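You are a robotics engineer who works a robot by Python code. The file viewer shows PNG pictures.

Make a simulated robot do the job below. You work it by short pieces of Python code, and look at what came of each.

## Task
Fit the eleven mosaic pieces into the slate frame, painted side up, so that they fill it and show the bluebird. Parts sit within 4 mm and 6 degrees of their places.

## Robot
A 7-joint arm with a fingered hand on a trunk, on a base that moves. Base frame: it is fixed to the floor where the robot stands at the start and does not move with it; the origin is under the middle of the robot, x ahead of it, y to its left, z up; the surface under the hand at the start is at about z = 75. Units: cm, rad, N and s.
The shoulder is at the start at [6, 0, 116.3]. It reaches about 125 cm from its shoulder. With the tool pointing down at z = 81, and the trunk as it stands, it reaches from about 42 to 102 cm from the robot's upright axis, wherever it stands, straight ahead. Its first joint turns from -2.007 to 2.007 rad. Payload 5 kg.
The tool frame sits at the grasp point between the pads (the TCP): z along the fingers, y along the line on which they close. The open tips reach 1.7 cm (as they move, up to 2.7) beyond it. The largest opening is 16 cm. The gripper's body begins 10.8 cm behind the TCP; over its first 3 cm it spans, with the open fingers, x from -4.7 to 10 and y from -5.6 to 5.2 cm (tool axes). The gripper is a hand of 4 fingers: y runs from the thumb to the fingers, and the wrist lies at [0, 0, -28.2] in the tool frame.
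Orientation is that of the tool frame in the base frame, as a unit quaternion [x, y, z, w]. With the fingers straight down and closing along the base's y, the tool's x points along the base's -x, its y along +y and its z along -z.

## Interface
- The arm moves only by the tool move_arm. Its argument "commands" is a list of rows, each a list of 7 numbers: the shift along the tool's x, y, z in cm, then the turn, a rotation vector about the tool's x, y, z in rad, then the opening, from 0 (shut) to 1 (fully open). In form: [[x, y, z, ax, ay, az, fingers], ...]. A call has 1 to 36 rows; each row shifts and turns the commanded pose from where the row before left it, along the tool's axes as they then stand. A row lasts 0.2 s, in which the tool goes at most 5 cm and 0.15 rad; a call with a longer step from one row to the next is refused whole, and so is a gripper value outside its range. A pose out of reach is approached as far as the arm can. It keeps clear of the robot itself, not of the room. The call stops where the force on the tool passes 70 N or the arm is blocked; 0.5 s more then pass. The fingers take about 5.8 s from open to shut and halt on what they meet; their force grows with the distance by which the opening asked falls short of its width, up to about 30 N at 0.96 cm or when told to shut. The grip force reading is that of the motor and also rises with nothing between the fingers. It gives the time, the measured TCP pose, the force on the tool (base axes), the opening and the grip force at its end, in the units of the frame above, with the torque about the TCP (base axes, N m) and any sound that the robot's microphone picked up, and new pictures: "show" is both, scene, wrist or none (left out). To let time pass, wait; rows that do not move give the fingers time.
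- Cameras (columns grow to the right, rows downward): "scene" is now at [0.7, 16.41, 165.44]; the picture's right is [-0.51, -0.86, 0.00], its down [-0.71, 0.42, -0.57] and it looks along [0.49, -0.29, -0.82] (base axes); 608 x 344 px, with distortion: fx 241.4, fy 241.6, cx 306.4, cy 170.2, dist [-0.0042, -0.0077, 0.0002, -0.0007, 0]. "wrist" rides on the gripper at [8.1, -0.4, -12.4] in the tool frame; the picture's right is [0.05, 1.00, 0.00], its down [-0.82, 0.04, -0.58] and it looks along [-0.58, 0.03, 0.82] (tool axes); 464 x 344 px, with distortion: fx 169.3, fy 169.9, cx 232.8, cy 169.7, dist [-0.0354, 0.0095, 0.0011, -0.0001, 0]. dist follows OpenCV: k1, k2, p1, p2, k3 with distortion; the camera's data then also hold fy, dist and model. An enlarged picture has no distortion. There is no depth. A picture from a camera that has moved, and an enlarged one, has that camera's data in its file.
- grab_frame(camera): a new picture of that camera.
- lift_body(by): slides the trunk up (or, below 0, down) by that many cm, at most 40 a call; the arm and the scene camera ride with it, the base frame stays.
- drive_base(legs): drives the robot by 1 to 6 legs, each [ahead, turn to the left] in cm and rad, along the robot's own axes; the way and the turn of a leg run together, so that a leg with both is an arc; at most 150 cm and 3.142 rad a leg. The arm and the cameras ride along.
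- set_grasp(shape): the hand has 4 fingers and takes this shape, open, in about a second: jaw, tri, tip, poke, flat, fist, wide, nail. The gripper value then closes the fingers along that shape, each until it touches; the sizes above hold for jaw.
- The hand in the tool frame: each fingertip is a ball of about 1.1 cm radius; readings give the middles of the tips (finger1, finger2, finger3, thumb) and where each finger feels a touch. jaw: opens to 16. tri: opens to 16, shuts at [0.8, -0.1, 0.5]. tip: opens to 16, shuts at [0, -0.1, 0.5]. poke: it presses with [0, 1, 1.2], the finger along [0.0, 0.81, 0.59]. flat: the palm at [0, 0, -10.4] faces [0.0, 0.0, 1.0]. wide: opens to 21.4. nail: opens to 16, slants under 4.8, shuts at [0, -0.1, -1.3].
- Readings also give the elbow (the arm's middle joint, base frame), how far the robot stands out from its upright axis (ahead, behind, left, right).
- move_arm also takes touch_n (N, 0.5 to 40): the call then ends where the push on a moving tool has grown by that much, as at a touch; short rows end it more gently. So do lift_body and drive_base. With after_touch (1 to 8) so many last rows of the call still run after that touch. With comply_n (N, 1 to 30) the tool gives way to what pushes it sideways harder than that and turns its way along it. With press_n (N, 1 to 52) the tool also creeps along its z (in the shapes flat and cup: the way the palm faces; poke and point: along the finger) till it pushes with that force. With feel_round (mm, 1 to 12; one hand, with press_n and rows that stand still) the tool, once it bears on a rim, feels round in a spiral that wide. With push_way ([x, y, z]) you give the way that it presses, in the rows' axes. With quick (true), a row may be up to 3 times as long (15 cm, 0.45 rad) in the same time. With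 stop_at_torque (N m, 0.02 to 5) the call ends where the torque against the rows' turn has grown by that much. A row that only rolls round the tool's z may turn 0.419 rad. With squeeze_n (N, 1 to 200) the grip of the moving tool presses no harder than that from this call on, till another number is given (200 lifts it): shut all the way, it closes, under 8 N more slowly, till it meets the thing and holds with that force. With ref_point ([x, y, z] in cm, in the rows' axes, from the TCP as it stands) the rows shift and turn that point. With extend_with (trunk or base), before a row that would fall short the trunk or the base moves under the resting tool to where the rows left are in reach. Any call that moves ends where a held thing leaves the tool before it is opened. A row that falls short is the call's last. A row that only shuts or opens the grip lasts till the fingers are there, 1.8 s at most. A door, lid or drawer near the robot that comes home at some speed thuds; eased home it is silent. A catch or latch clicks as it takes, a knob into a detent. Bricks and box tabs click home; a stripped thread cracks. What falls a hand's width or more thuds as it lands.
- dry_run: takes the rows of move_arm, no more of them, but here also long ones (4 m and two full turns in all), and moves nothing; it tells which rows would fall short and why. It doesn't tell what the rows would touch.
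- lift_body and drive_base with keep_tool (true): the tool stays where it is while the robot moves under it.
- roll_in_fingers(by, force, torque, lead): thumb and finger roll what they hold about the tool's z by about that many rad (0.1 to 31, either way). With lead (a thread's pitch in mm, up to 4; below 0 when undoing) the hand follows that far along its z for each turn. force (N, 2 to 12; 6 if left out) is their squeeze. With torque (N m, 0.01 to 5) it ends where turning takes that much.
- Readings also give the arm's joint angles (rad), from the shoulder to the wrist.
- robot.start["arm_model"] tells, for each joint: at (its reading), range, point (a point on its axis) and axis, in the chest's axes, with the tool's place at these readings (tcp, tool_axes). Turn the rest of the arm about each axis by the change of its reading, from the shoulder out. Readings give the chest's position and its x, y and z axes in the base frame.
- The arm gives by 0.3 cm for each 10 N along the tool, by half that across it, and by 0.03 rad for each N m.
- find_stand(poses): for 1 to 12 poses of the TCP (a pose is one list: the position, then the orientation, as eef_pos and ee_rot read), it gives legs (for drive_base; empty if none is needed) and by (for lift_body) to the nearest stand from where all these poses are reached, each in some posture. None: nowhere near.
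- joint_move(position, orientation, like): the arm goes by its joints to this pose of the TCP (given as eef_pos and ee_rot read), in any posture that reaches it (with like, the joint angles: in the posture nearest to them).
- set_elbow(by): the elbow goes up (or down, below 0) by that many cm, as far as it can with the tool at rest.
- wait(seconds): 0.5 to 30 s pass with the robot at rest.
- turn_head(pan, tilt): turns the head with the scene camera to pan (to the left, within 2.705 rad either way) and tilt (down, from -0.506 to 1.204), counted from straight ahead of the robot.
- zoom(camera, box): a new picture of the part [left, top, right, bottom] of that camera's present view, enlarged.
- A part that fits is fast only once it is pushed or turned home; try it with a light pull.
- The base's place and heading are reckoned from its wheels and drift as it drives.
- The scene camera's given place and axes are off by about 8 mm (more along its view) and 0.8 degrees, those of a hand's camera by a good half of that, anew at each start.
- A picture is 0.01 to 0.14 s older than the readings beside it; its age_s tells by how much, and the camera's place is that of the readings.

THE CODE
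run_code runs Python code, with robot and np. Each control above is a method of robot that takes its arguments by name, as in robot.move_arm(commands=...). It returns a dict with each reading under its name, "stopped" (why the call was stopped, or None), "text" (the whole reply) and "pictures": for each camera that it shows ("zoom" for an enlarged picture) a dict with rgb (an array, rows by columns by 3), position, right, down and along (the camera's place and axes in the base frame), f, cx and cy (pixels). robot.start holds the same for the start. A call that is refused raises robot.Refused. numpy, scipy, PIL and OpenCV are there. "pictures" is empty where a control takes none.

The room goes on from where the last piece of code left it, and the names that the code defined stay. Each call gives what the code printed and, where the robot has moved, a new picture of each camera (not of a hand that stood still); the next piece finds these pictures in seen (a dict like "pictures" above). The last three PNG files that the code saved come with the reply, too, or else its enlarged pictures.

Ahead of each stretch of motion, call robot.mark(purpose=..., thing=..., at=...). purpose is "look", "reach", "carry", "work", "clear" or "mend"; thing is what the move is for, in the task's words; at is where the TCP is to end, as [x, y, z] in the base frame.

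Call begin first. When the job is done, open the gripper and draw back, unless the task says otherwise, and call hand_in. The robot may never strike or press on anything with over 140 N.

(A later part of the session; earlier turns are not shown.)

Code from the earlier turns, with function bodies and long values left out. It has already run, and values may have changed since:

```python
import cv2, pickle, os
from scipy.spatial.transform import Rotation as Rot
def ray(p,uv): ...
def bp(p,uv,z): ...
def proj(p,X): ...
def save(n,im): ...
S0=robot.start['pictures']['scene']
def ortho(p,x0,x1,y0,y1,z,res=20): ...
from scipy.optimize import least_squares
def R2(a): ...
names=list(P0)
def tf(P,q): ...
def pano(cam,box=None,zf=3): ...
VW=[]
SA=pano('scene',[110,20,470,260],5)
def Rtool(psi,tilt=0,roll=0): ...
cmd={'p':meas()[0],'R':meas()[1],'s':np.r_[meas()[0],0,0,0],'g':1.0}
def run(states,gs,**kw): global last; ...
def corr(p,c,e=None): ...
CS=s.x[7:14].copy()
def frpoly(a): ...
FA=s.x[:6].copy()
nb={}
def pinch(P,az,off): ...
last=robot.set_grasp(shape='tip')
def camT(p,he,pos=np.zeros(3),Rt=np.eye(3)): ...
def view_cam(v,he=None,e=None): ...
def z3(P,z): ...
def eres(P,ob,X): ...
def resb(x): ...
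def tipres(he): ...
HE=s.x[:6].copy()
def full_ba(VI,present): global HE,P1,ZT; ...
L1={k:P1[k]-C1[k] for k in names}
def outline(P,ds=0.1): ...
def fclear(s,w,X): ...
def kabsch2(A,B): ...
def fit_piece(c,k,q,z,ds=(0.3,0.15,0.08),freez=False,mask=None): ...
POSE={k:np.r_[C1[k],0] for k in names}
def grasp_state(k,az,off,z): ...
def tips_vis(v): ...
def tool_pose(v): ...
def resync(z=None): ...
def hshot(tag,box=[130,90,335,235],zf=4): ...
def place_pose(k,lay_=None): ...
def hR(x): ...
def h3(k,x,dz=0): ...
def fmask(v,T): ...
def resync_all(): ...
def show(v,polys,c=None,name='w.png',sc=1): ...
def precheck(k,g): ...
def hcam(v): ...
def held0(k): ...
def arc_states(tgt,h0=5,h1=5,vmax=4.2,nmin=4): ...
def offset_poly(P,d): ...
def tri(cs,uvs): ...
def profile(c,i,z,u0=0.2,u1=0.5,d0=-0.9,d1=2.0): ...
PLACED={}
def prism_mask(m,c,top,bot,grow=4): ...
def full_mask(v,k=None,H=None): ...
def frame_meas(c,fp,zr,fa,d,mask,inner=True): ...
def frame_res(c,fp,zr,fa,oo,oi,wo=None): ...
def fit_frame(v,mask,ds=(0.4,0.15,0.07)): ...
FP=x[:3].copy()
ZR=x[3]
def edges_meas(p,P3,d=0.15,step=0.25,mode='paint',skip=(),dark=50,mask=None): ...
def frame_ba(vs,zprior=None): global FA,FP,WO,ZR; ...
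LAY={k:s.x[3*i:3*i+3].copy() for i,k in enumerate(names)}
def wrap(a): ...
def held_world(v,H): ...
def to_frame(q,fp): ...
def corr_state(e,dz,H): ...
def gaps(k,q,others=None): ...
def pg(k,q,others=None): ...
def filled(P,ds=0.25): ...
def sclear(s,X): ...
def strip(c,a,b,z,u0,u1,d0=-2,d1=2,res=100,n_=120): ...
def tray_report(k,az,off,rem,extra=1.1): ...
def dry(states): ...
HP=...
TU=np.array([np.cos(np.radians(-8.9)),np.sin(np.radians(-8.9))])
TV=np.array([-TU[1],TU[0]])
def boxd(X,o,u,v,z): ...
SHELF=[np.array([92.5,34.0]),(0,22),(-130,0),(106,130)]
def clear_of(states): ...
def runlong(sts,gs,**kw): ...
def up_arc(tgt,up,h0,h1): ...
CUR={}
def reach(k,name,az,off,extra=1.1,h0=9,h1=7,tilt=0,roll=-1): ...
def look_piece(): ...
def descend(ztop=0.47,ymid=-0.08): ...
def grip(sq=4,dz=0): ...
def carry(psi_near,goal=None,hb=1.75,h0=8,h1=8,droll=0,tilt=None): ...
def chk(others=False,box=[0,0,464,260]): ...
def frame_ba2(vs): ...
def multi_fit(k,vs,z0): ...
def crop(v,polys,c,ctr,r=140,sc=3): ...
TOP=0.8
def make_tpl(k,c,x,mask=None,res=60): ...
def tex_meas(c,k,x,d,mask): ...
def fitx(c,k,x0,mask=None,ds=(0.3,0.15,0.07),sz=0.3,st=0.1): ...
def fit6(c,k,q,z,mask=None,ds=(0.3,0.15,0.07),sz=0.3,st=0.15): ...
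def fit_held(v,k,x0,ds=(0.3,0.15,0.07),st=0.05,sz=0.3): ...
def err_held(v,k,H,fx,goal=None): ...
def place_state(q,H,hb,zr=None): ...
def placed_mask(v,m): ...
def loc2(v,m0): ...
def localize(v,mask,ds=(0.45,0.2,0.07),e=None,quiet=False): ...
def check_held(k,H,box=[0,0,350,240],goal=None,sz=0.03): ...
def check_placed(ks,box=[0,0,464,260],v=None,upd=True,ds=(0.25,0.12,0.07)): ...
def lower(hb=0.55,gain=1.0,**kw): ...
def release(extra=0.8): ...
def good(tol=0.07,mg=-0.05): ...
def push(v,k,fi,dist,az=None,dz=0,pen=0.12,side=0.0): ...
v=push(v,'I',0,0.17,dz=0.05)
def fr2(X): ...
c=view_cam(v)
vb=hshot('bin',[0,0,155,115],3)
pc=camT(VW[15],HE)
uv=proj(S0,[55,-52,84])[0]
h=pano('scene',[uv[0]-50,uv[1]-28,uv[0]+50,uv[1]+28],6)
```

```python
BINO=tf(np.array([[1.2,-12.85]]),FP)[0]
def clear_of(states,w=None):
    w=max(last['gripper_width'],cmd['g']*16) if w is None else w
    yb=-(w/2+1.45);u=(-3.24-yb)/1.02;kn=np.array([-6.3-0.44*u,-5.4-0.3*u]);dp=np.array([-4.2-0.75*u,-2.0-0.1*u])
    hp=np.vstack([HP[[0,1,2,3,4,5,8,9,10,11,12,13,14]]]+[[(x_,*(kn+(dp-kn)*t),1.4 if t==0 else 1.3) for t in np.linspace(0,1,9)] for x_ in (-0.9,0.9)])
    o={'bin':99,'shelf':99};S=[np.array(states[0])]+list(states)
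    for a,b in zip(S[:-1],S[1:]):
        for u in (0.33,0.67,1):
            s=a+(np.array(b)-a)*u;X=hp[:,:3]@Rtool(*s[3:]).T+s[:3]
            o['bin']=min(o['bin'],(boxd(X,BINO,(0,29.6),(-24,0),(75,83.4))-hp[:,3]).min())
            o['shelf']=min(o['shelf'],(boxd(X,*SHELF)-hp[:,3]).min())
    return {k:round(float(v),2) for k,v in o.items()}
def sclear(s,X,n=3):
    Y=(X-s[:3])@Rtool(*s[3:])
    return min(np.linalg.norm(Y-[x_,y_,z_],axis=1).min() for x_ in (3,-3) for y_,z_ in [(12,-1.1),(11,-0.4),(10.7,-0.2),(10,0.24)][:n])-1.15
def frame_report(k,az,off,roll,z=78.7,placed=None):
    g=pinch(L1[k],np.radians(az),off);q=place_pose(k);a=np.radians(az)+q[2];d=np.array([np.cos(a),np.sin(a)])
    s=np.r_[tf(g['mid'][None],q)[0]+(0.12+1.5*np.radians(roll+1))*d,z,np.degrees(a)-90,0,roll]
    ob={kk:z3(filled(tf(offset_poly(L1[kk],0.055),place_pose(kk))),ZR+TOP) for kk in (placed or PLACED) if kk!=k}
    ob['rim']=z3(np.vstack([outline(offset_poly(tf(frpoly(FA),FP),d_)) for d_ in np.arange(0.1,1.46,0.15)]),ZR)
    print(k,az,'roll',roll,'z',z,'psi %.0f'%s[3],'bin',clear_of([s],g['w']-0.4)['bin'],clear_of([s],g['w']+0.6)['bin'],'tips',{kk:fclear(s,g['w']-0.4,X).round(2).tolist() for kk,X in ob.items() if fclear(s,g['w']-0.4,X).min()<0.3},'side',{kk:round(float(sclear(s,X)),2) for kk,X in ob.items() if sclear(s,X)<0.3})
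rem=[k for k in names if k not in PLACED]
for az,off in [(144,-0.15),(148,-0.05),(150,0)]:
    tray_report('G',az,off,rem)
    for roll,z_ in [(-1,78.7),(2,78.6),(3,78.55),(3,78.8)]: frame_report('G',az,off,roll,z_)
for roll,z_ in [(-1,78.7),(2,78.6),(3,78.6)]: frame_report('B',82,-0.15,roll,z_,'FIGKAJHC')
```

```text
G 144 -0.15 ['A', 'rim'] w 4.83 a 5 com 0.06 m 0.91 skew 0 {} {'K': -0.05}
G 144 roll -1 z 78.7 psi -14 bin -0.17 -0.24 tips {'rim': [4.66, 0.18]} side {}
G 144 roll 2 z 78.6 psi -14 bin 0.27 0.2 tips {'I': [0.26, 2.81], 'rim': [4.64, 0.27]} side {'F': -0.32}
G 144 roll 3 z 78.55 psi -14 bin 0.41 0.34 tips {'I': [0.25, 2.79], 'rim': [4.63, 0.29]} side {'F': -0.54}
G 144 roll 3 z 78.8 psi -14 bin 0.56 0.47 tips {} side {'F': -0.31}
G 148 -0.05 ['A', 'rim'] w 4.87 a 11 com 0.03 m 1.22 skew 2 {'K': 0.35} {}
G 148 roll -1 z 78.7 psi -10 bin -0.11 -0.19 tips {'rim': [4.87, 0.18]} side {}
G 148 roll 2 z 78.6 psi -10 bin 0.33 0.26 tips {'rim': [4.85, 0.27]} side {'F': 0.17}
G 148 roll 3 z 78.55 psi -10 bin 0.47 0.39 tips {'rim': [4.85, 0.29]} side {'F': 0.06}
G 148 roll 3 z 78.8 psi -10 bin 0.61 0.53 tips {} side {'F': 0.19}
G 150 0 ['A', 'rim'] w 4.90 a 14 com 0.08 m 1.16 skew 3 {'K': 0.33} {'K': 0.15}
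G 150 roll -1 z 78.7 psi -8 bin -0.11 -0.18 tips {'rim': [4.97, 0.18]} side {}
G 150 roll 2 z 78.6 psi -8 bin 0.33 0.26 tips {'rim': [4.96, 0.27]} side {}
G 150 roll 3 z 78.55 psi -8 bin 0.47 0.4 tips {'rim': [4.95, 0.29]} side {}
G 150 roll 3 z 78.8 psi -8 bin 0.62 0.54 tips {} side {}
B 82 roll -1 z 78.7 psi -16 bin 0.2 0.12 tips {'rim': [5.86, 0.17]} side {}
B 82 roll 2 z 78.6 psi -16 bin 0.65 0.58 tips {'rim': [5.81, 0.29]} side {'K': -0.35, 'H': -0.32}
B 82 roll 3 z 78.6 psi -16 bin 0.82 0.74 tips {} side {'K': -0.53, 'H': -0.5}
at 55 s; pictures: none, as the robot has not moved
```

```python
def up_arc(tgt,up,h0,h1):
    s0=cmd['s'].copy();b=CUR.pop('back',np.zeros(3));pre=[s0+np.r_[b+[0,0,z_],0,0,0] for z_ in up]
    if pre: cmd['s']=pre[-1]
    try: sts=pre+arc_states(tgt,h0,h1)
    finally: cmd['s']=s0
    return sts
def scene_frame():
    S_=pano('scene',[312,118,413,175],6);save('fr.png',ortho(corr(S_,CS),40,66,-58,-33,77.3,24));return S_
def pick(sq=4):
    if not CUR['ok'] or np.linalg.norm(CUR['x'][:2]-POSE[CUR['k']][:2])>0.6: print('NOT AS EXPECTED');return
    v=descend()
    g=CUR['g'];m=tf(g['mid'][None],CUR['H'][:3])[0]
    if abs(m[0])>0.22 or abs(m[1])>0.45: print('OFF CENTRE');return
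    dz=min(0,CUR['H'][3]+0.5) if not last.get('touch') else 0
    return grip(sq,dz)
v=reach('G','mosaic piece with sun edge and leaves',147,-0.08)
v=pick(4)
```

```text
20 {'bin': 3.63, 'shelf': 13.67}
t 59.8 p [66.06  7.05 80.03] yaw 56.97 zax [-1.    0.63] F [-0.1, 0.1, 0.8] w 5.83 ff 0.1 stop None j7 -1.792
G seen [66.24  6.88] th -0.0 z 77.01 inl 239/239 was [66.26  6.8   0.  ] tips [ 4.    0.58 -4.18  0.38]
t 61.2 p [66.1   7.04 77.49] yaw 56.97 zax [-0.89  0.69] F [0.3, 0.4, 1.2] w 5.83 ff 0.2 stop None j7 -1.77
[None, None, None, [0.02, -4.67, 1.8]]
G held xy [-0.083, -0.249] th -57.08 z -0.599 tilt [-0.1 -0.1] inl 239/239
mid [-0.   -0.06]
t 62.9 p [66.09  7.04 77.49] yaw 56.97 zax [-0.84  0.59] F [0.8, 0.4, 1.3] w 4.48 ff 4.0 stop None j7 -1.768
[[2.94, 11.43, -0.51], [0.06, 3.12, 0.66], [-2.99, 10.91, -0.23], [-0.01, -3.58, 0.4]] [None, [0.12, 2.42, 0.73], None, [0.01, -3.14, 1.07]]
t 64.1 p [66.1   7.04 80.65] yaw 57.13 zax [-0.9   0.69] F [-0.4, 1.0, -0.4] w 4.49 ff 4.3 stop None j7 -1.798
[[3.03, 10.89, -0.17], [0.06, 3.12, 0.66], [-3.06, 10.56, -0.12], [-0.01, -3.58, 0.4]] [None, [0.01, 2.39, 0.86], None, [0.0, -2.46, 0.7]]
G held xy [-0.084, -0.228] th -56.96 z -0.571 tilt [-0.3 -0.2] inl 208/208
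at 64 s; pictures: scene, wrist, w.png
```

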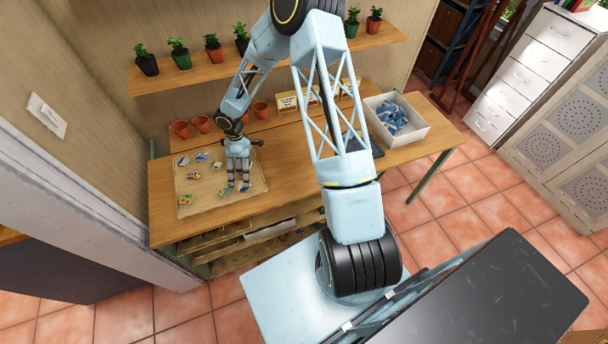

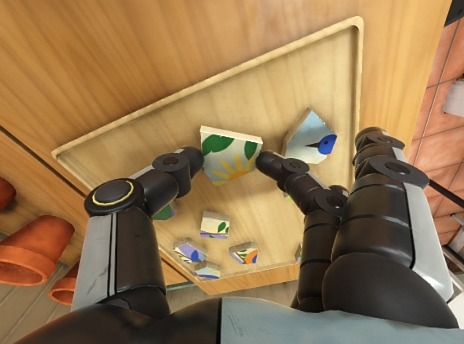

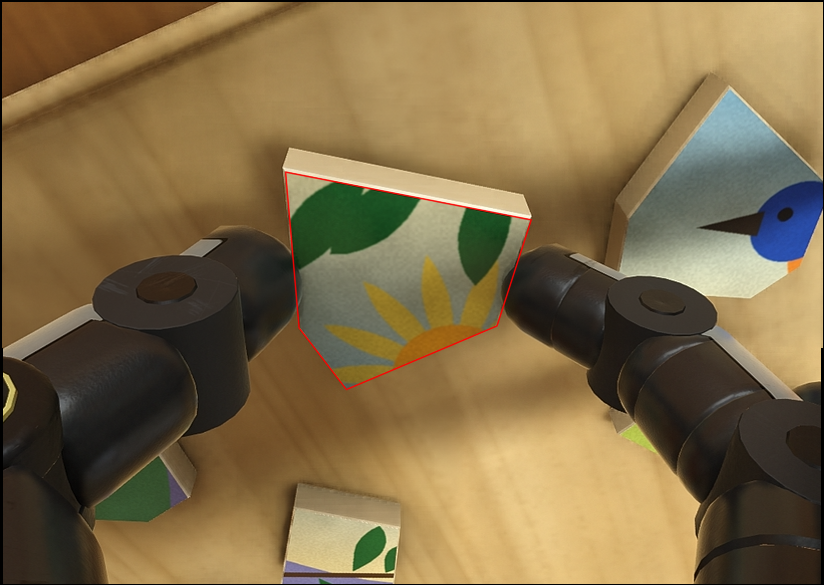

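```python
def reH(H,old,new):
    D=Rtool(0,*new)@Rtool(0,*old).T;X=D@[H[0],H[1],H[3]];R=D@hR(H);n=R[:,2];ax=np.cross([0,0,1],n)
    Rr=Rot.from_rotvec(ax).as_matrix().T@R;return np.r_[X[:2],H[2]+wrap(np.arctan2(Rr[1,0],Rr[0,0])-H[2]),X[2],ax[:2]]
def best_goal(k,grim=0.03,gnb=0.07,wn=0.3):
    def f(q): return np.r_[np.concatenate([np.array(g)-(grim if n.startswith('rim') else gnb) for n,g in gaps(k,q)]),(q-LAY[k])*[wn,wn,2.5]]
    q=least_squares(f,LAY[k]).x;print('goal off',(q-LAY[k])[:2].round(3).tolist(),np.degrees(q[2]-LAY[k][2]).round(2));pg(k,q);return q
def carry(psi_near,goal=None,hb=1.8,h0=8,h1=8,roll=None,tilt=None,shift=(0,0)):
    k=CUR['k'];goal=best_goal(k) if goal is None else np.array(goal);CUR['goal']=goal
    new=[cmd['s'][4] if tilt is None else tilt,cmd['s'][5] if roll is None else roll];H=reH(CUR['H'],cmd['s'][4:],new)
    st=place_state(place_pose(k,goal+[*shift,0]),H,hb);st[3]=psi_near+np.degrees(wrap(np.radians(st[3]-psi_near)));st[4:]=new
    sts=arc_states(st+[0,0,0.5,0,0,0],h0,h1)+[st];cl=clear_of(sts);print(len(sts),cl,st);assert min(cl.values())>0.1
    CUR['H']=H;r=runlong(sts,[0]*len(sts));print(r['fingertips'],r.get('touch'));assert not r['stopped']
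    return chk(True)
def chk(others=False,box=[0,0,464,260]):
    k=CUR['k'];v,H,e,hb,q=check_held(k,CUR['H'],box,CUR['goal']);CUR.update(H=H,e=e,hb=hb,q=q)
    if others: check_placed([kk for kk in PLACED if kk in [nb.get((k,i)) for i in range(7)]],v=v,upd=False)
    pg(k,q);show(v,[(z3(tf(frpoly(FA),FP),ZR-0.1),(255,0,0))],sc=0.7);return v
v=carry(-11,roll=2)
```

```text
goal off [-0.02, -0.018] -0.27
   gaps G rim5 0.03/0.04 rim6 -0.00/0.04 I 0.09/0.04
19 {'bin': 0.89, 'shelf': 15.1} [ 54.36 -51.7   79.98 -11.07   0.     2.  ]
t 68.3 p [ 54.36 -51.88  79.94] yaw -11.25 zax [-0.53 -1.9 ] F [0.2, 0.7, -0.8] w 4.49 ff 4.6 stop None j7 -1.785
[[3.03, 10.89, -0.17], [0.06, 3.12, 0.66], [-3.06, 10.56, -0.12], [-0.01, -3.58, 0.4]] [None, [0.08, 2.39, 0.79], None, [0.0, -2.48, 0.59]]
G held xy [-0.085, -0.255] th -56.95 z -0.554 tilt [-3.4 -0. ] inl 214/214
loc [ 0.05 -0.03 -0.04] [-0.05  0.22 -0.11] 146 71 75 tcp [ 54.41 -51.82  79.92]
G err up 0.056 left -0.156 ang -0.13  bottom over floor 1.74 lean [0.9 3.4]
I off up -0.001 left -0.105 ang -0.50 inl 150/150 | free: dz 0.01 tilt [-0.2  0.3] 150/150
   gaps G rim5 -0.13/-0.12 rim6 -0.16/-0.11 I 0.10/0.07
at 68 s; pictures: scene, wrist, w.png
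```

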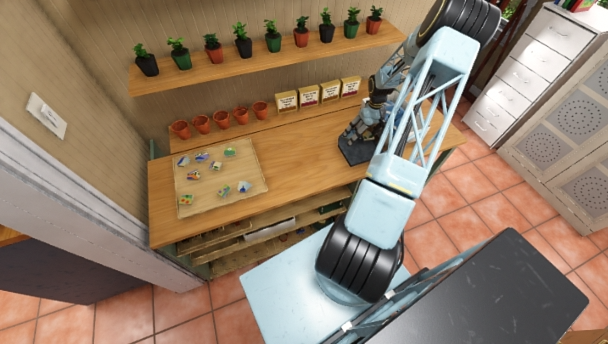

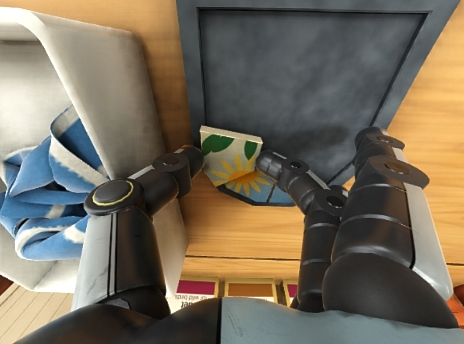

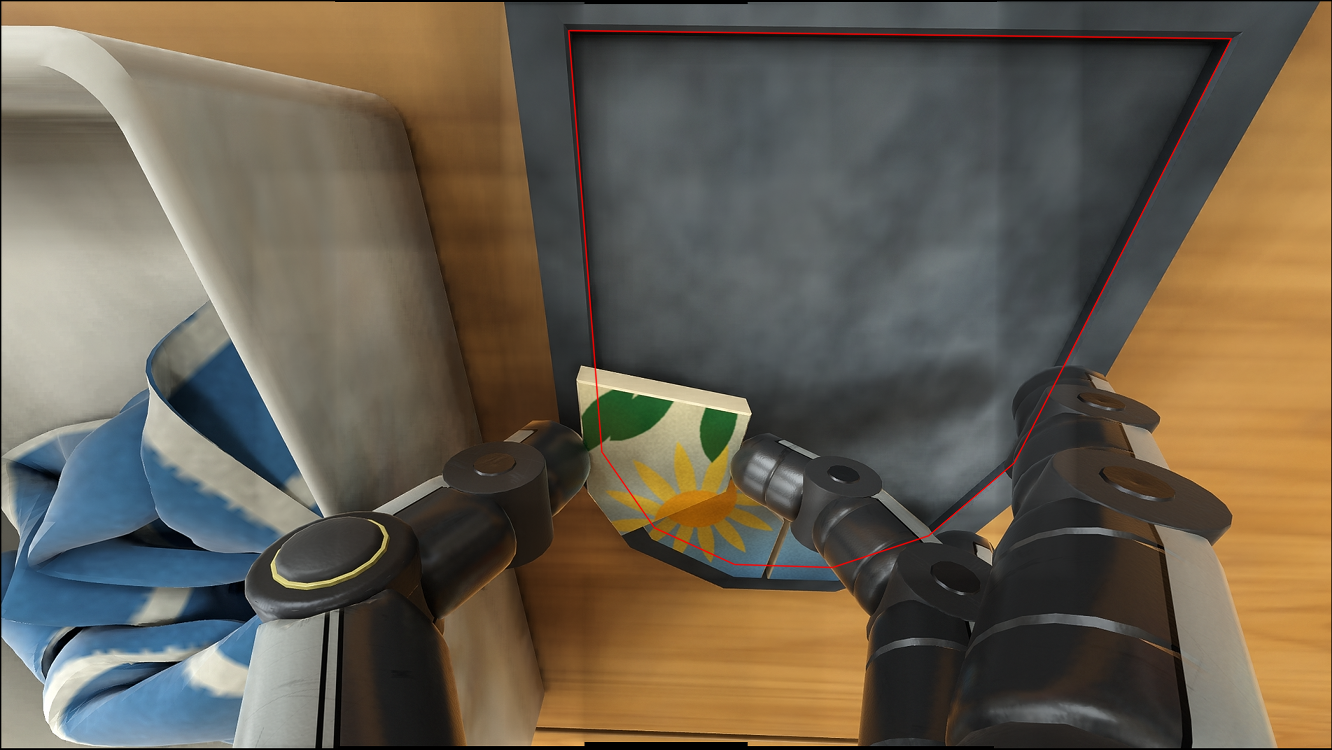

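```python
print(fr2(bp(view_cam(v),np.array([(160,200),(325,517),(215,235)])/0.7,83.35)))
v=lower(0.42,0.8)
```

```text
[[  3.17 -13.6   83.35]
 [  9.86 -13.58  83.35]
 [  3.68 -12.95  83.35]]
t 69.8 p [ 54.52 -51.72  78.49] yaw -11.25 zax [-0.53 -1.9 ] F [-0.8, 0.2, -0.1] w 4.49 ff 3.7 stop None j7 -1.778
[None, [0.12, 2.44, 0.76], [-3.63, 10.22, 0.6], [-0.01, -2.54, 0.64]]
G held xy [-0.087, -0.255] th -56.99 z -0.553 tilt [-3.4 -0.2] inl 212/212
loc [0.01 0.04 0.01] [-0.07  0.26 -0.07] 147 74 73 tcp [ 54.44 -51.6   78.59]
G err up 0.055 left 0.067 ang -0.08  bottom over floor 0.41 lean [0.8 3.5]
   gaps G rim5 0.06/0.08 rim6 0.06/0.11 I 0.00/-0.03
at 70 s; pictures: scene, wrist, w.png
```

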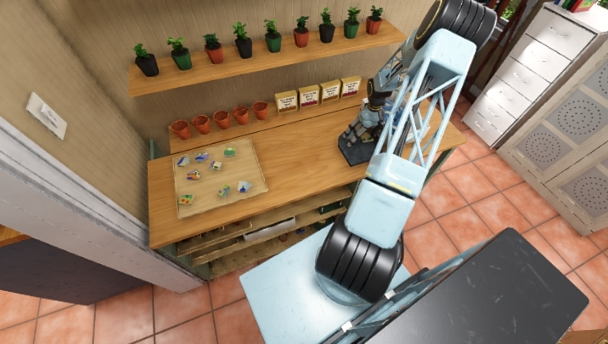

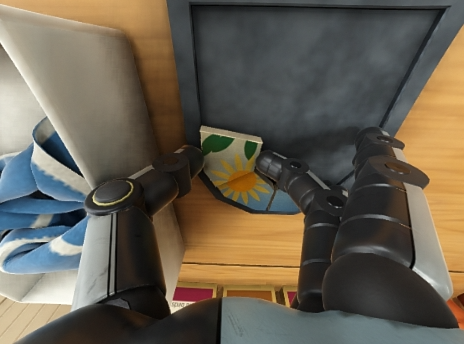

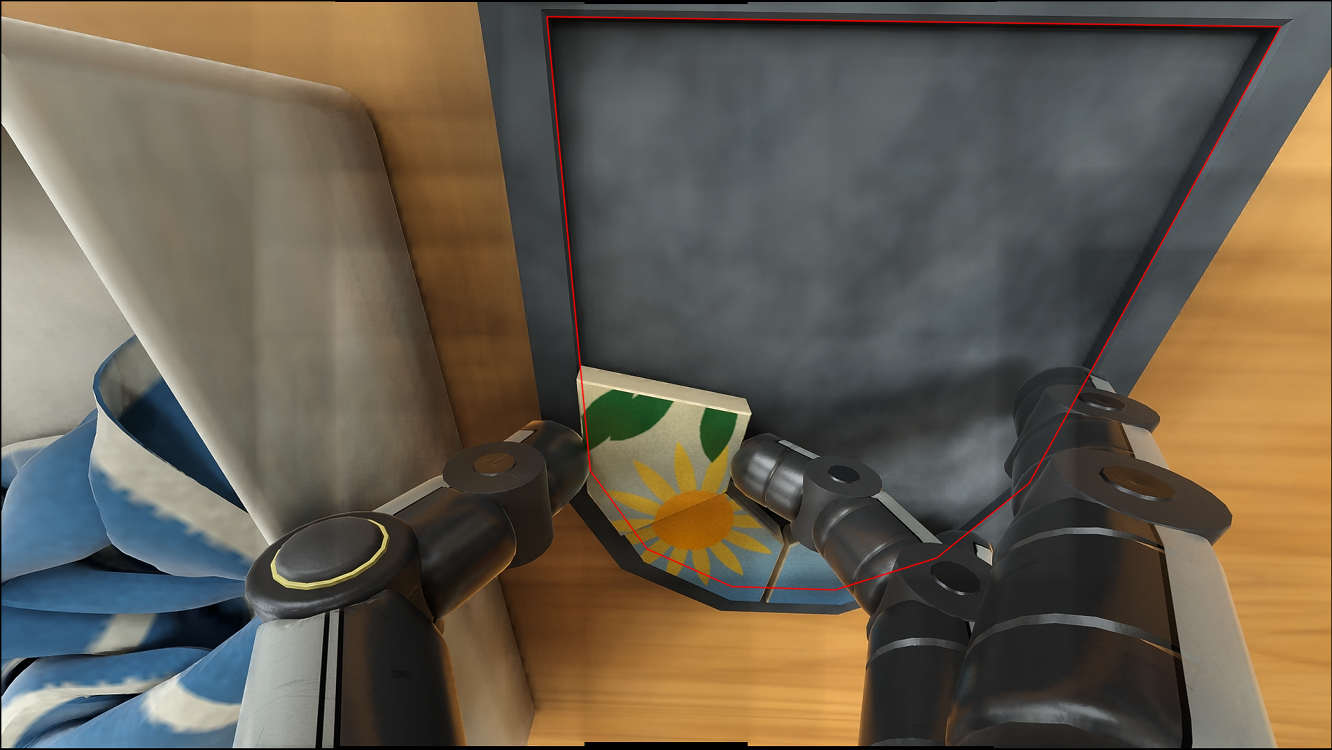

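```python
def release(extra=0.6,gain=0.0,dz=0,also=''):
    k=CUR['k'];st=corr_state(CUR['e']*gain,dz,CUR['H']);robot.mark(purpose='clear',thing=CUR['name'],at=list(st[:3]))
    n=2 if gain or dz else 0
    r=run([st]*(n+1),[0]*n+[(CUR['g']['w']+extra)/16]);print(r.get('touch'));PLACED[k]=CUR['q']-gain*CUR['e']
    v=check_placed([k]+[kk for kk in PLACED if kk in [nb.get((k,i)) for i in range(7)] or kk in also]);show(v,[],sc=0.7);return v
v=release(0.5,1.0,also='F')
```

```text
t 71.3 p [ 54.42 -51.66  78.48] yaw -11.13 zax [-0.66 -2.01] F [-0.4, 1.1, -0.4] w 5.17 ff 0.1 stop None j7 -1.778
[None, None, None, [-0.1, -7.91, -4.72]]
loc [ 0.06 -0.03 -0.05] [-0.06  0.15 -0.14] 148 75 73 tcp [ 54.4  -51.68  78.52]
G off up -0.033 left -0.062 ang -0.17 inl 239/239 | free: dz -0.01 tilt [-0.1  0.1] 239/239
F not seen
I off up -0.000 left -0.107 ang -0.49 inl 218/218 | free: dz -0.00 tilt [-0.2  0.2] 218/218
   gaps G rim5 0.01/0.01 rim6 -0.04/-0.01 I 0.12/0.07
   gaps I rim3 0.05/0.07 rim4 -0.00/0.01 rim5 -0.03/0.00 F 0.19/0.27 G 0.07/0.12
at 71 s; pictures: scene, wrist, w.png
```

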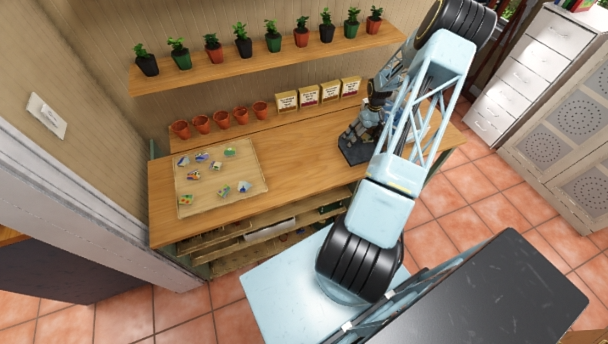

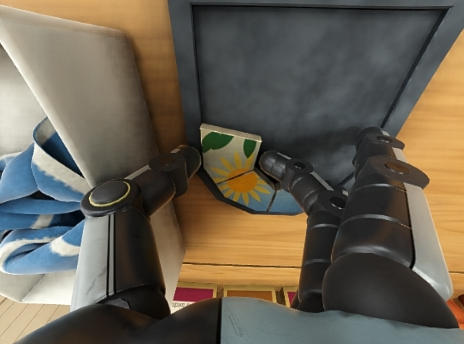

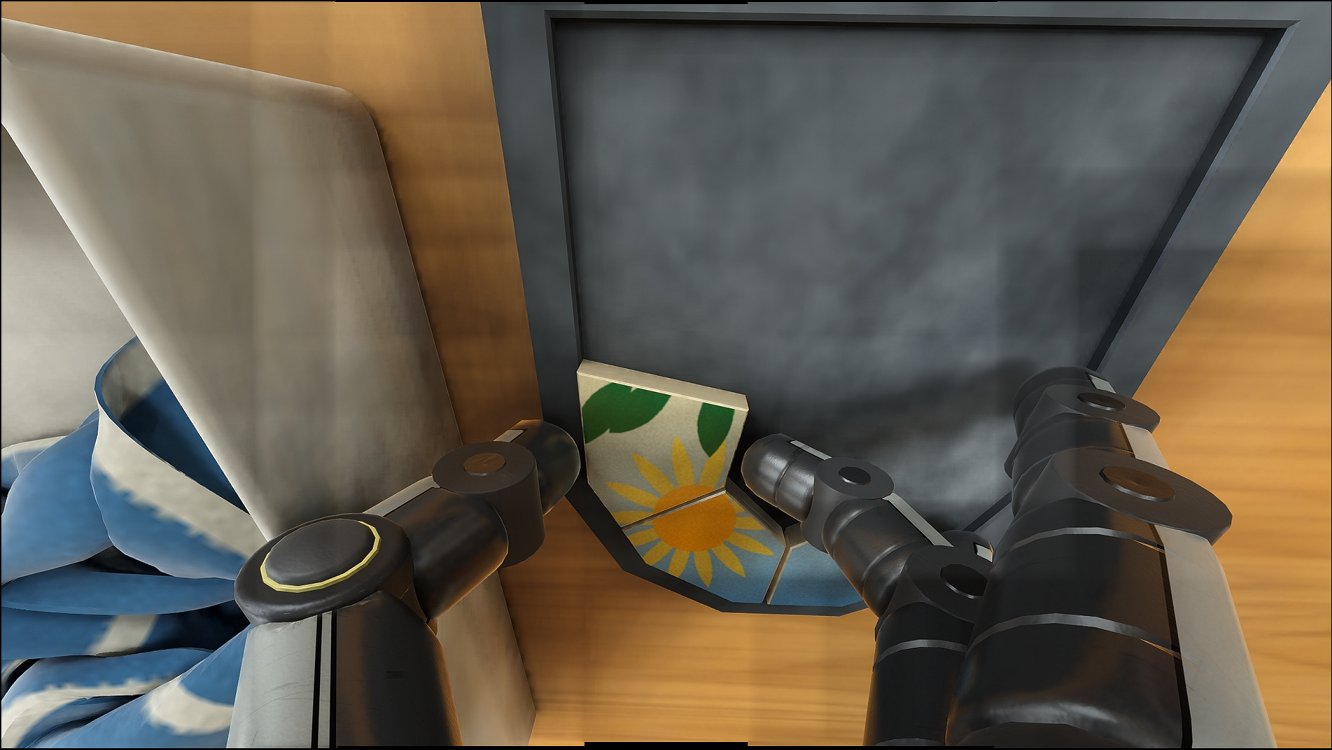

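```python
BINO=tf(np.array([[1.2,-12.65]]),FP)[0]
rem=[k for k in names if k not in PLACED]
for a_ in [(-44,-0.3),(-46,-0.3),(-44,-0.25)]: tray_report('K',*a_,rem,1.0);frame_report('K',*a_,-1)
CUR['back']=np.array([0,0.06,0.1])
v=reach('K','mosaic piece with the bird head',-44,-0.28,extra=1.0)
scene_frame()
v=pick(4)
```

```text
K -44 -0.3 ['rim', 'A'] w 4.94 a 13 com 0.05 m 0.56 skew 0 {'rim': 0.13} {}
K -44 roll -1 z 78.7 psi -24 bin 9.74 9.54 tips {} side {}
K -46 -0.3 ['rim', 'A'] w 4.95 a 16 com 0.05 m 0.68 skew 1 {'rim': 0.18} {}
K -46 roll -1 z 78.7 psi -26 bin 9.75 9.55 tips {} side {}
K -44 -0.25 ['rim', 'A'] w 4.96 a 13 com 0.00 m 0.51 skew 0 {'rim': 0.15} {}
K -44 roll -1 z 78.7 psi -24 bin 9.75 9.55 tips {} side {}
21 {'bin': 0.35, 'shelf': 16.76}
t 76.0 p [58.58 10.96 80.3 ] yaw -133.84 zax [ 0.63 -0.6 ] F [-0.8, 0.2, -0.6] w 5.83 ff 0.0 stop None j7 0.635
K seen [58.68 11.29] th -0.1 z 77.01 inl 137/137 was [58.75 11.19  0.  ] tips [ 3.98  0.62 -4.2   0.41]
t 77.4 p [58.41 11.04 77.53] yaw -134.00 zax [ 0.65 -0.35] F [1.1, -0.4, 2.9] w 5.83 ff 0.1 stop None j7 0.625
[None, None, None, [-0.09, -4.61, 1.73]]
K held xy [-0.316, 0.05] th 133.72 z -0.526 tilt [-0.2 -0.3] inl 137/137
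mid [-0.04 -0.1 ]
t 79.1 p [58.39 11.05 77.54] yaw -133.95 zax [ 0.5  -0.29] F [-0.6, 0.5, 3.6] w 4.54 ff 4.6 stop None j7 0.623
[[2.99, 10.95, -0.28], [-0.08, 3.25, 0.72], [-2.98, 11.14, -0.49], [0.0, -3.78, 0.41]] [None, [0.18, 2.32, 0.66], None, [0.1, -3.52, 1.26]]
t 80.3 p [58.47 11.11 80.27] yaw -133.84 zax [ 0.78 -0.66] F [-0.4, 0.3, 0.3] w 4.52 ff 3.8 stop None j7 0.639
[[2.99, 10.76, -0.19], [-0.08, 3.25, 0.72], [-2.99, 10.58, 0.11], [0.01, -3.7, 0.41]] [None, [0.21, 2.38, 0.66], None, [0.21, -2.75, 0.62]]
K held xy [-0.319, 0.019] th 133.87 z -0.542 tilt [ 0.3 -0.7] inl 110/110
at 80 s; pictures: scene, wrist, fr.png, w.png
```

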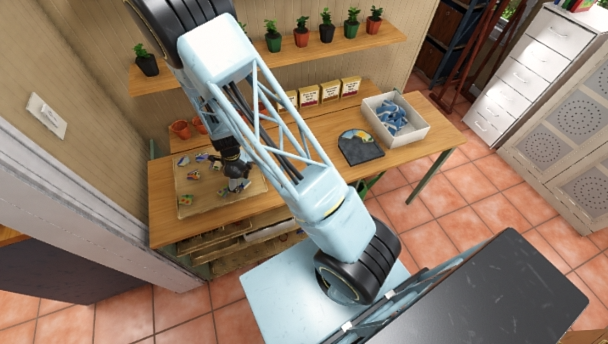

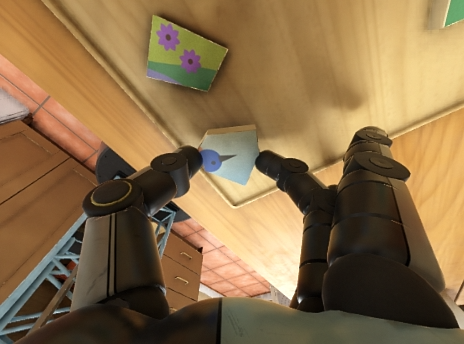

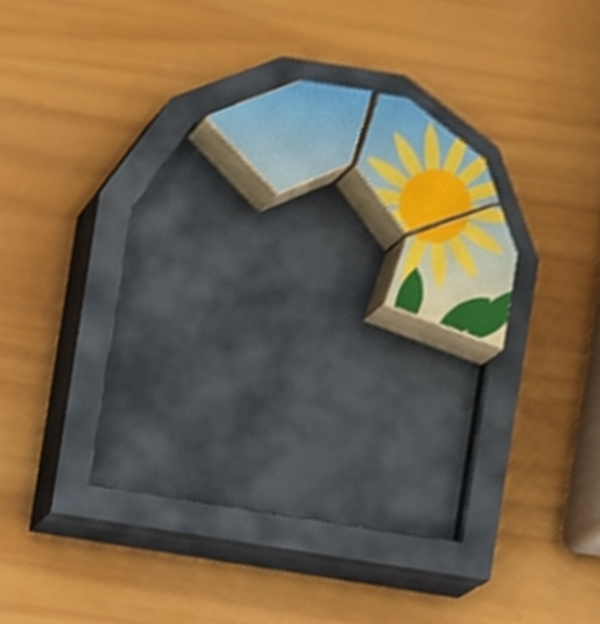

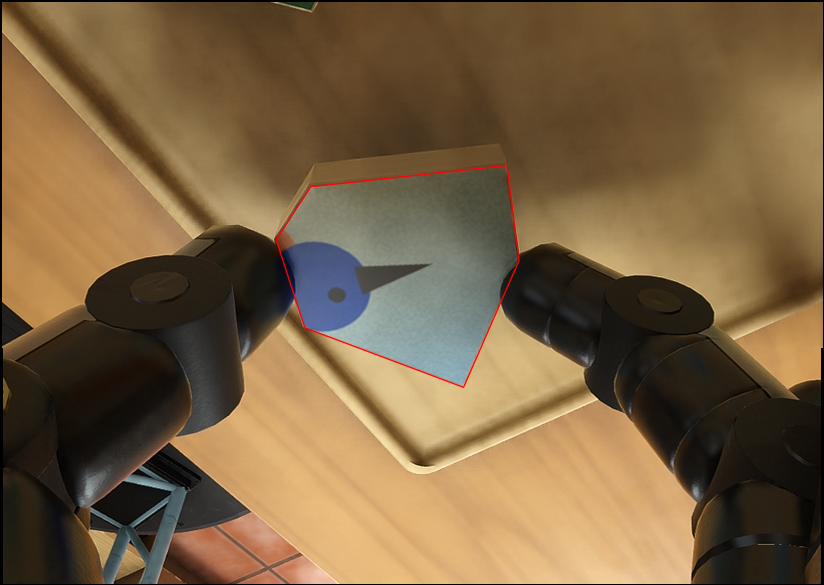

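```python
v=carry(-24)
if np.linalg.norm(CUR['e'][:2])<0.4: v=lower(0.5,0.7)
```

```text
goal off [0.027, 0.009] 0.09
   gaps K rim0 0.03/0.05 rim1 0.03/0.02 F 0.07/0.08
18 {'bin': 9.91, 'shelf': 16.07} [ 57.33 -41.69  79.97 -23.91   0.    -1.  ]
t 84.4 p [ 57.43 -41.83  79.82] yaw -24.12 zax [0.69 1.02] F [0.7, 0.3, -0.5] w 4.5 ff 3.8 stop None j7 -1.491
[[2.98, 10.84, -0.06], [-0.08, 3.25, 0.72], [-2.99, 10.58, 0.11], [0.01, -3.7, 0.41]] [None, [0.26, 2.44, 0.66], None, [0.23, -2.72, 0.57]]
K held xy [-0.323, 0.024] th 133.88 z -0.533 tilt [ 0.2 -0.5] inl 118/118
loc [ 0.01  0.02 -0.08] [ 0.04  0.05 -0.08] 145 84 61 tcp [ 57.39 -41.74  79.82]
K err up 0.070 left -0.036 ang -0.18  bottom over floor 1.66 lean [-0.7 -0.1]
F off up 0.040 left -0.008 ang 0.51 inl 37/38 | free: dz -0.03 tilt [0.  0.4] 36/38
   gaps K rim0 0.05/0.08 rim1 0.03/0.03 F -0.02/0.01
t 85.9 p [ 57.3  -41.75  78.66] yaw -23.65 zax [0.57 1.05] F [0.1, 0.2, -0.3] w 4.5 ff 4.2 stop None j7 -1.494
[None, [0.16, 2.44, 0.64], None, [0.21, -2.68, 0.61]]
K held xy [-0.325, 0.023] th 133.92 z -0.530 tilt [ 0.3 -0.5] inl 119/119
loc [ 0.08 -0.04 -0.03] [-0.02 -0.06  0.07] 133 80 54 tcp [ 57.37 -41.74  78.71]
K err up 0.052 left -0.041 ang 0.32  bottom over floor 0.55 lean [-0.8 -0.1]
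   gaps K rim0 0.08/0.09 rim1 0.05/0.02 F 0.02/0.00
at 86 s; pictures: scene, wrist, w.png
```

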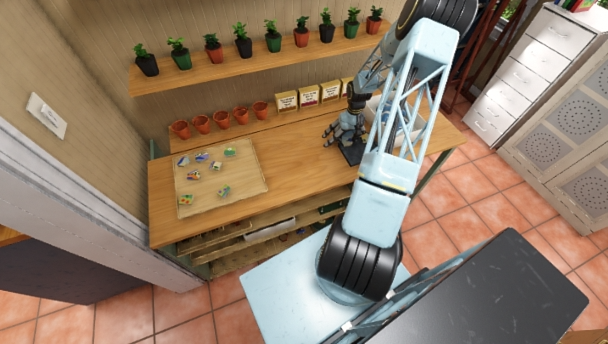

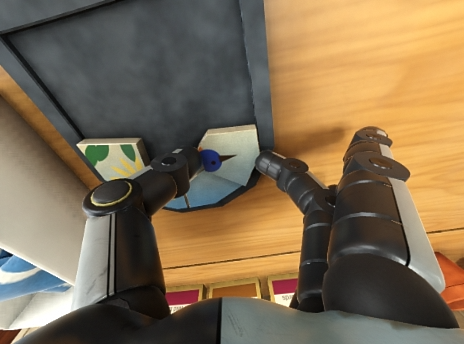

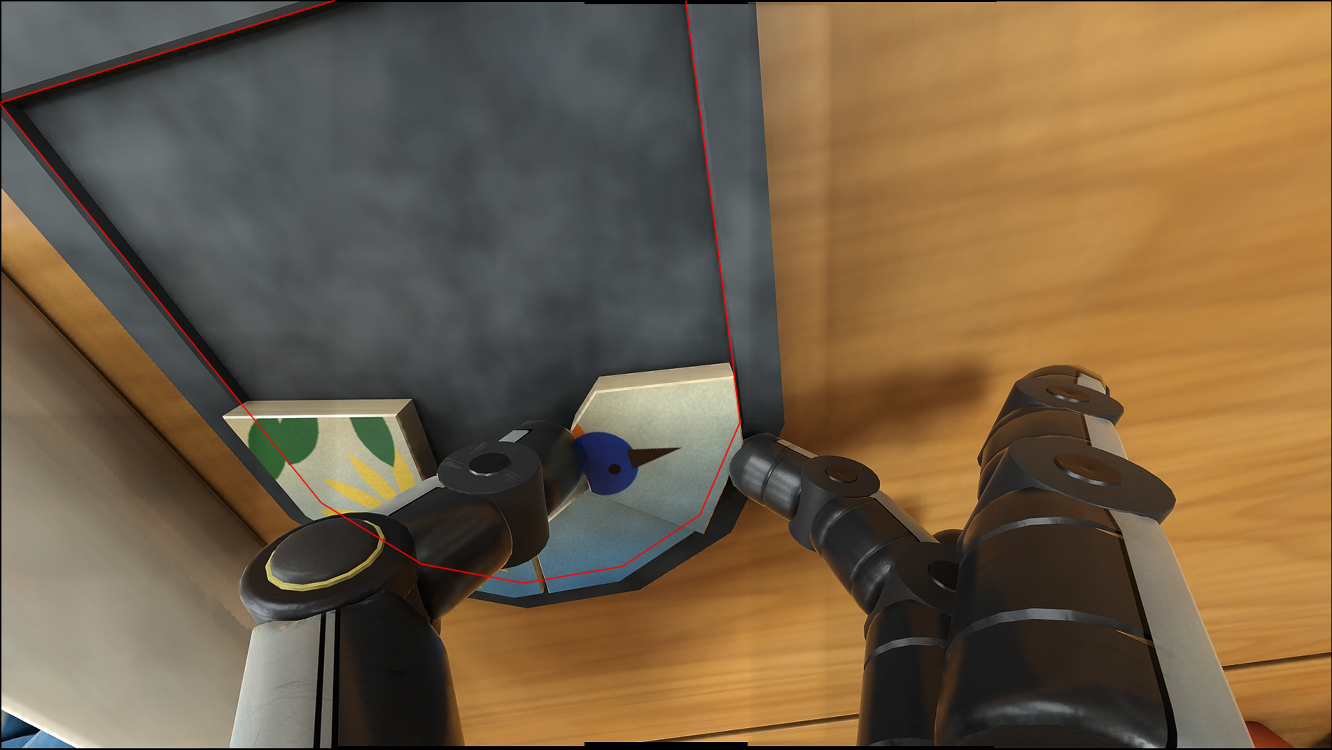

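```python
v=release(0.6,0.9,dz=-0.12)
rem=[k for k in names if k not in PLACED]
for a_ in [('J',32,-0.15),('J',-148,0.15),('J',-68,-0.15),('H',-30,0),('H',150,0),('A',34,0.3),('E',-38,0),('E',142,0),('C',158,0.15),('C',-22,-0.15)]: tray_report(*a_,rem,1.0);frame_report(*a_,-1)
```

```text
t 87.7 p [ 57.29 -41.72  78.55] yaw -24.13 zax [0.15 1.26] F [-0.7, 0.1, 0.2] w 5.5 ff 0.1 stop None j7 -1.487
None
loc [ 0.07  0.05 -0.04] [ 0.13  0.16 -0.06] 134 79 55 tcp [ 57.34 -41.62  78.58]
K off up -0.065 left 0.060 ang 0.34 inl 137/137 | free: dz -0.00 tilt [-0.4  0.1] 137/137
F off up 0.047 left -0.022 ang 0.54 inl 83/86 | free: dz -0.05 tilt [0.4 0.2] 85/86
   gaps K rim0 -0.02/-0.01 rim1 0.03/0.01 F 0.24/0.21
   gaps F rim2 0.07/0.03 rim3 0.01/-0.01 I 0.23/0.16 K 0.21/0.24
J 32 -0.15 ['rim', 'B'] w 3.71 a 5 com 0.07 m 2.21 skew 0 {} {}
J 32 roll -1 z 78.7 psi 85 bin 3.62 3.62 tips {'rim': [0.29, 2.18]} side {}
J -148 0.15 ['B', 'rim'] w 3.71 a 5 com 0.07 m 2.21 skew 0 {} {}
J -148 roll -1 z 78.7 psi -95 bin 3.64 3.64 tips {'rim': [2.33, 0.19]} side {}
J -68 -0.15 ['C', 'rim'] w 5.16 a 6 com 0.06 m 1.24 skew 0 {} {}
J -68 roll -1 z 78.7 psi -15 bin -0.21 -0.26 tips {'rim': [1.83, 0.18]} side {}
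H -30 0 ['E', 'rim'] w 4.17 a 2 com 0.02 m 2.15 skew 0 {} {'D': -0.2}
H -30 roll -1 z 78.7 psi -457 bin 13.24 13.24 tips {'rim': [1.79, 0.19]} side {}
H 150 0 ['rim', 'E'] w 4.17 a 2 com 0.02 m 2.15 skew 0 {} {}
H 150 roll -1 z 78.7 psi -277 bin 10.49 10.49 tips {'rim': [0.29, 1.63]} side {}
A 34 0.3 ['D', 'I'] w 4.11 a 15 com 0.06 m 1.38 skew 1 {} {}
A 34 roll -1 z 78.7 psi 51 bin 6.71 6.61 tips {'I': [3.89, -0.6]} side {}
E -38 0 ['rim', 'D'] w 4.20 a 4 com 0.06 m 2.02 skew 0 {} {'C': -0.24}
E -38 roll -1 z 78.7 psi -365 bin 10.5 10.3 tips {'rim': [0.29, 4.41]} side {}
E 142 0 ['D', 'rim'] w 4.20 a 4 com 0.06 m 2.02 skew 0 {} {}
E 142 roll -1 z 78.7 psi -185 bin 4.38 4.38 tips {'rim': [4.35, 0.19]} side {}
C 158 0.15 ['D', 'rim'] w 4.87 a 7 com 0.04 m 1.83 skew 1 {} {}
C 158 roll -1 z 78.7 psi 265 bin 8.92 8.92 tips {'rim': [5.0, 0.18]} side {}
C -22 -0.15 ['rim', 'D'] w 4.87 a 7 com 0.04 m 1.83 skew 1 {} {}
C -22 roll -1 z 78.7 psi 85 bin 7.21 7.21 tips {} side {}
at 88 s; pictures: scene, wrist, w.png
```

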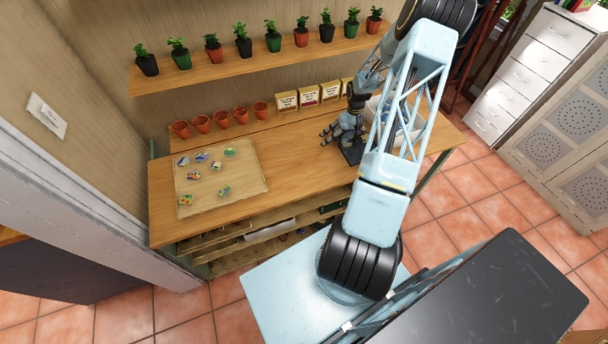

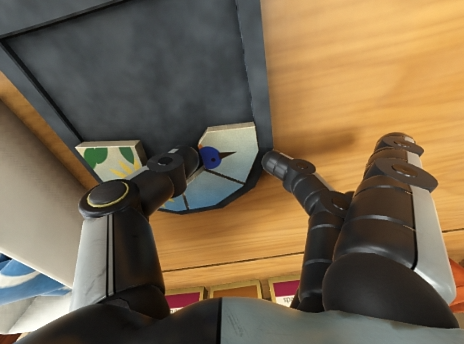

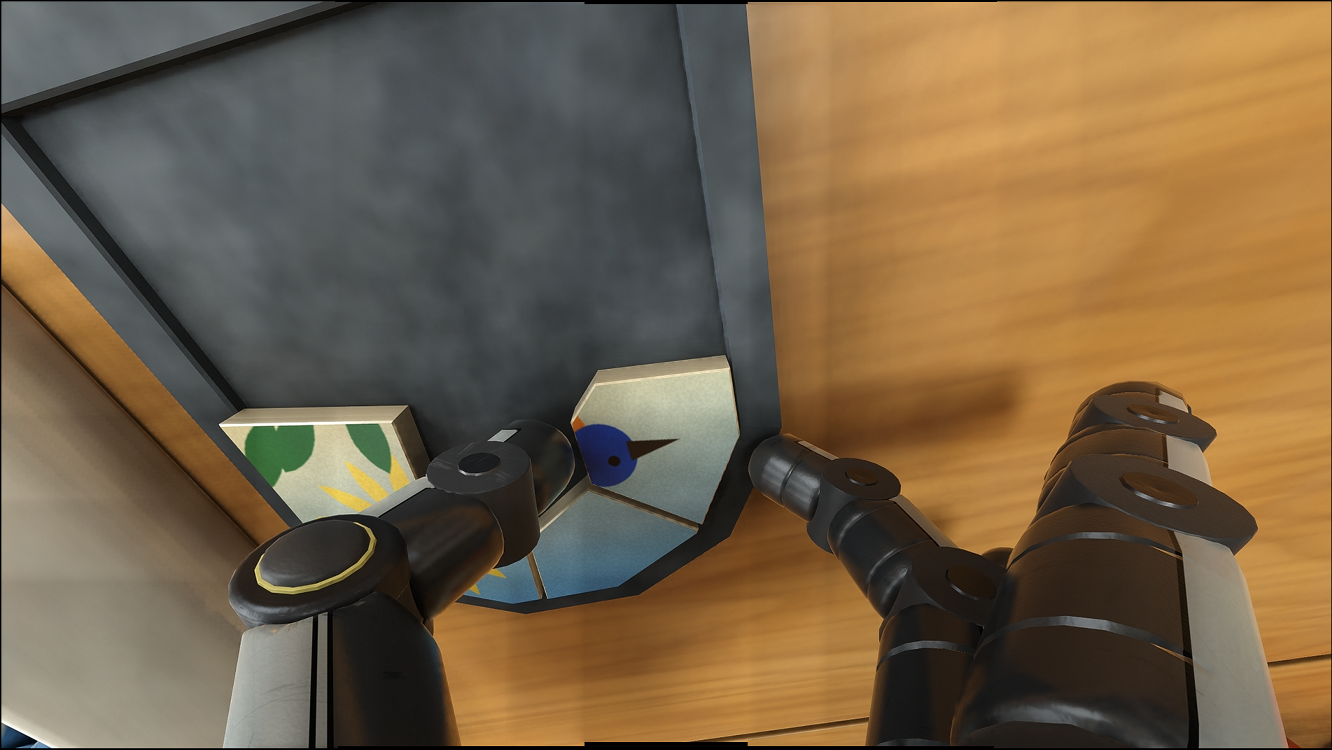

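```python
cs_=corr(SA,CS)
print('box corners',tri([cs_,view_cam(VW[0])],[(846,472),(668,822)]))
print('table back edge (wrist)',bp(view_cam(VW[0]),[(0,628),(1250,820)],75.3),'wall foot',bp(view_cam(VW[0]),[(650,915),(1230,985)],75.3))
lb=bp(cs_,[(303,537),(315,675)],75.3);print('low board',lb,lb[:,:2]@TU,lb[:,:2]@TV)
for zz in (107,109,111,113,115):
    X=bp(cs_,[(105,225),(98,372),(620,262)],zz);print(zz,X[:,:2]@TU,X[:,:2]@TV)
print('A',POSE['A'][:2]@TU,POSE['A'][:2]@TV,'model',SHELF[0]@TU)
st,g=grasp_state('A',34,0.3,77.4);pA=place_pose('A')
dry([cmd['s']+[0,0,6,0,0,0],[*st[:2],84,-56,0,-1],[*st[:2],77.4,-56,0,-1],[*st[:2],84,-56,0,-1],[*pA[:2],84,51,0,-1],[*pA[:2],79,53,0,-1]])
best_goal('A',gnb=0.15,wn=0.1)
for a_ in [(34,0.3),(35,0.3),(34,0.35),(33,0.35),(35,0.35)]: tray_report('A',*a_,rem,1.0)
```

```text
box corners (array([ 90.76, -20.96,  77.91]), [np.float64(4.4), np.float64(6.6)])
table back edge (wrist) [[ 78.26 -58.69  75.3 ]
 [ 90.66  20.86  75.3 ]] wall foot [[103.93 -25.84  75.3 ]
 [111.99  25.6   75.3 ]]
low board [[112.73  31.35  75.3 ]
 [ 93.52  34.49  75.3 ]] [106.53  87.06] [48.42 48.54]
107 [112.5   91.94  92.64] [50.24 50.33 10.77]
109 [108.62  88.76  89.43] [49.08 49.17 10.95]
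111 [104.75  85.58  86.23] [47.93 48.02 11.13]
113 [100.87  82.4   83.02] [46.78 46.86 11.31]
115 [96.99 79.22 79.82] [45.63 45.7  11.49]
A 79.11382368013143 42.61340055963058 model 86.12613444948657
every row is in reach
fingertips at the last pose, as now bent (base frame): [[44.4, -42.1, 80.2], [52.8, -44.6, 78.2], [48.1, -37.4, 80.2], [59.2, -49.4, 78.4]]
goal off [-0.013, -0.011] 0.09
   gaps A K 0.08/0.16 F 0.10/0.16 I 0.17/0.16 G 0.13/0.06
A 34 0.3 ['D', 'I'] w 4.11 a 15 com 0.06 m 1.38 skew 1 {} {}
A 35 0.3 ['D', 'I'] w 4.12 a 16 com 0.07 m 1.32 skew 1 {} {}
A 34 0.35 ['D', 'I'] w 4.09 a 15 com 0.11 m 1.43 skew 1 {} {}
A 33 0.35 ['D', 'I'] w 4.09 a 13 com 0.11 m 1.49 skew 0 {} {}
A 35 0.35 ['D', 'I'] w 4.10 a 16 com 0.12 m 1.37 skew 1 {} {}
at 88 s; pictures: scene, wrist
```

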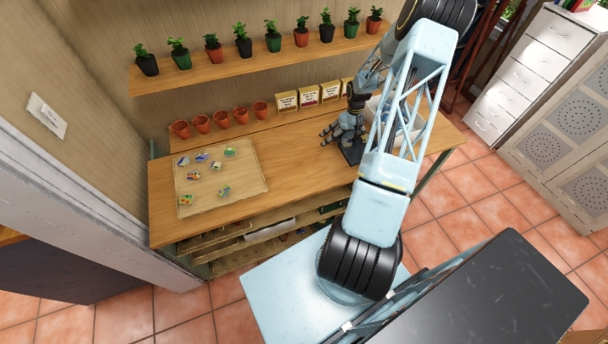

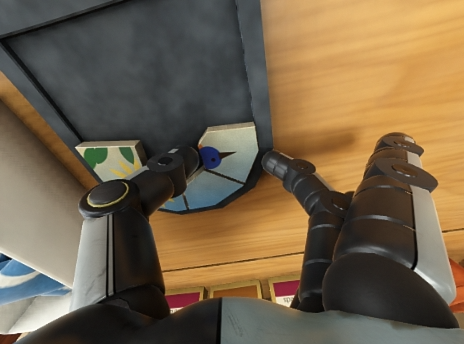

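```python
pots=[tri([cs_,view_cam(VW[0])],[a_,b_]) for a_,b_ in [((465,512),(1178,975)),((567,487),(1046,962))]]
print([(p[0],p[1],p[0][:2]@TU,p[0][:2]@TV) for p in pots])
X=bp(cs_,[(360,535),(317,548)],pots[0][0][2]);print(X[:,:2]@TU,X[:,:2]@TV,np.linalg.norm(X[0]-X[1]))
st,g=grasp_state('A',33,0.3,77.4);Y=HP[:6,:3]@Rtool(*st[3:]).T+st[:3]
cl=min((np.linalg.norm(Y[:,:2]-p_[:2],axis=1)-HP[:6,3]).min() for p_ in (X[0],pots[0][0]))-np.linalg.norm(X[0]-X[1]);print('pot clearance',cl,g)
if cl>0.3:
    CUR['back']=np.array([-0.03,-0.08,0.1])
    v=reach('A','mosaic piece with the bird back',33,0.3,extra=1.0)
    v=pick(4)
```

```text
[(array([100.02,  15.8 ,  82.16]), [np.float64(0.3), np.float64(0.4)], np.float64(96.36596001967942), np.float64(31.086335763165998)), (array([98.91,  5.92, 81.99]), [np.float64(0.7), np.float64(1.0)], np.float64(96.80137296881546), np.float64(21.150443661633453))]
[96.71 96.34] [40.89 44.84] 3.9690473698268245
pot clearance 5.18026015913772 {'az': np.float64(33.0), 'off': 0.3, 'w': np.float64(4.110305626905837), 'mid': array([-0.26,  0.19]), 'a': np.float64(13.457753714403779), 'com': np.float64(0.0629828090508453), 'e': (0, 3), 'm': np.float64(1.4367159194972936), 'skew': np.float64(0.33248172496501727)}
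24 {'bin': 9.6, 'shelf': 1.56}
t 93.1 p [84.57 30.09 80.29] yaw -56.97 zax [0.89 0.69] F [-0.6, 0.3, 0.0] w 5.09 ff 0.1 stop None j7 -0.117
A seen [84.77 29.93] th -0.2 z 76.93 inl 176/176 was [84.75 29.86  0.  ] tips [ 3.61  0.63 -3.85  0.37]
t 94.4 p [84.77 30.23 77.59] yaw -56.97 zax [0.89 0.69] F [0.5, -0.9, 1.7] w 5.09 ff 0.0 stop None j7 -0.117
[None, None, None, [-0.02, -4.34, 1.87]]
A held xy [0.237, -0.075] th 56.83 z -0.599 tilt [ 0.  -0.2] inl 175/175
mid [-0.06 -0.19]
t 95.9 p [84.67 30.14 77.47] yaw -56.87 zax [0.58 0.34] F [-0.9, -0.5, 2.7] w 3.8 ff 3.9 stop None j7 -0.117
[[2.98, 11.35, -0.67], [-0.04, 2.83, 0.62], [-2.95, 11.45, -0.56], [0.05, -3.44, 0.46]] [None, [-0.2, 1.87, 0.67], None, [-0.14, -3.09, 1.27]]
t 97.2 p [84.57 30.17 80.31] yaw -56.97 zax [0.84 0.59] F [-0.5, -0.6, -1.9] w 3.79 ff 2.9 stop None j7 -0.119
[[3.0, 11.04, -0.35], [-0.02, 2.87, 0.64], [-3.04, 10.9, -0.36], [0.05, -3.27, 0.4]] [None, [-0.25, 1.99, 0.63], None, [-0.18, -2.18, 0.66]]
A held xy [0.305, 0.027] th 56.80 z -0.593 tilt [0.1 0. ] inl 153/153
at 97 s; pictures: scene, wrist, w.png
```

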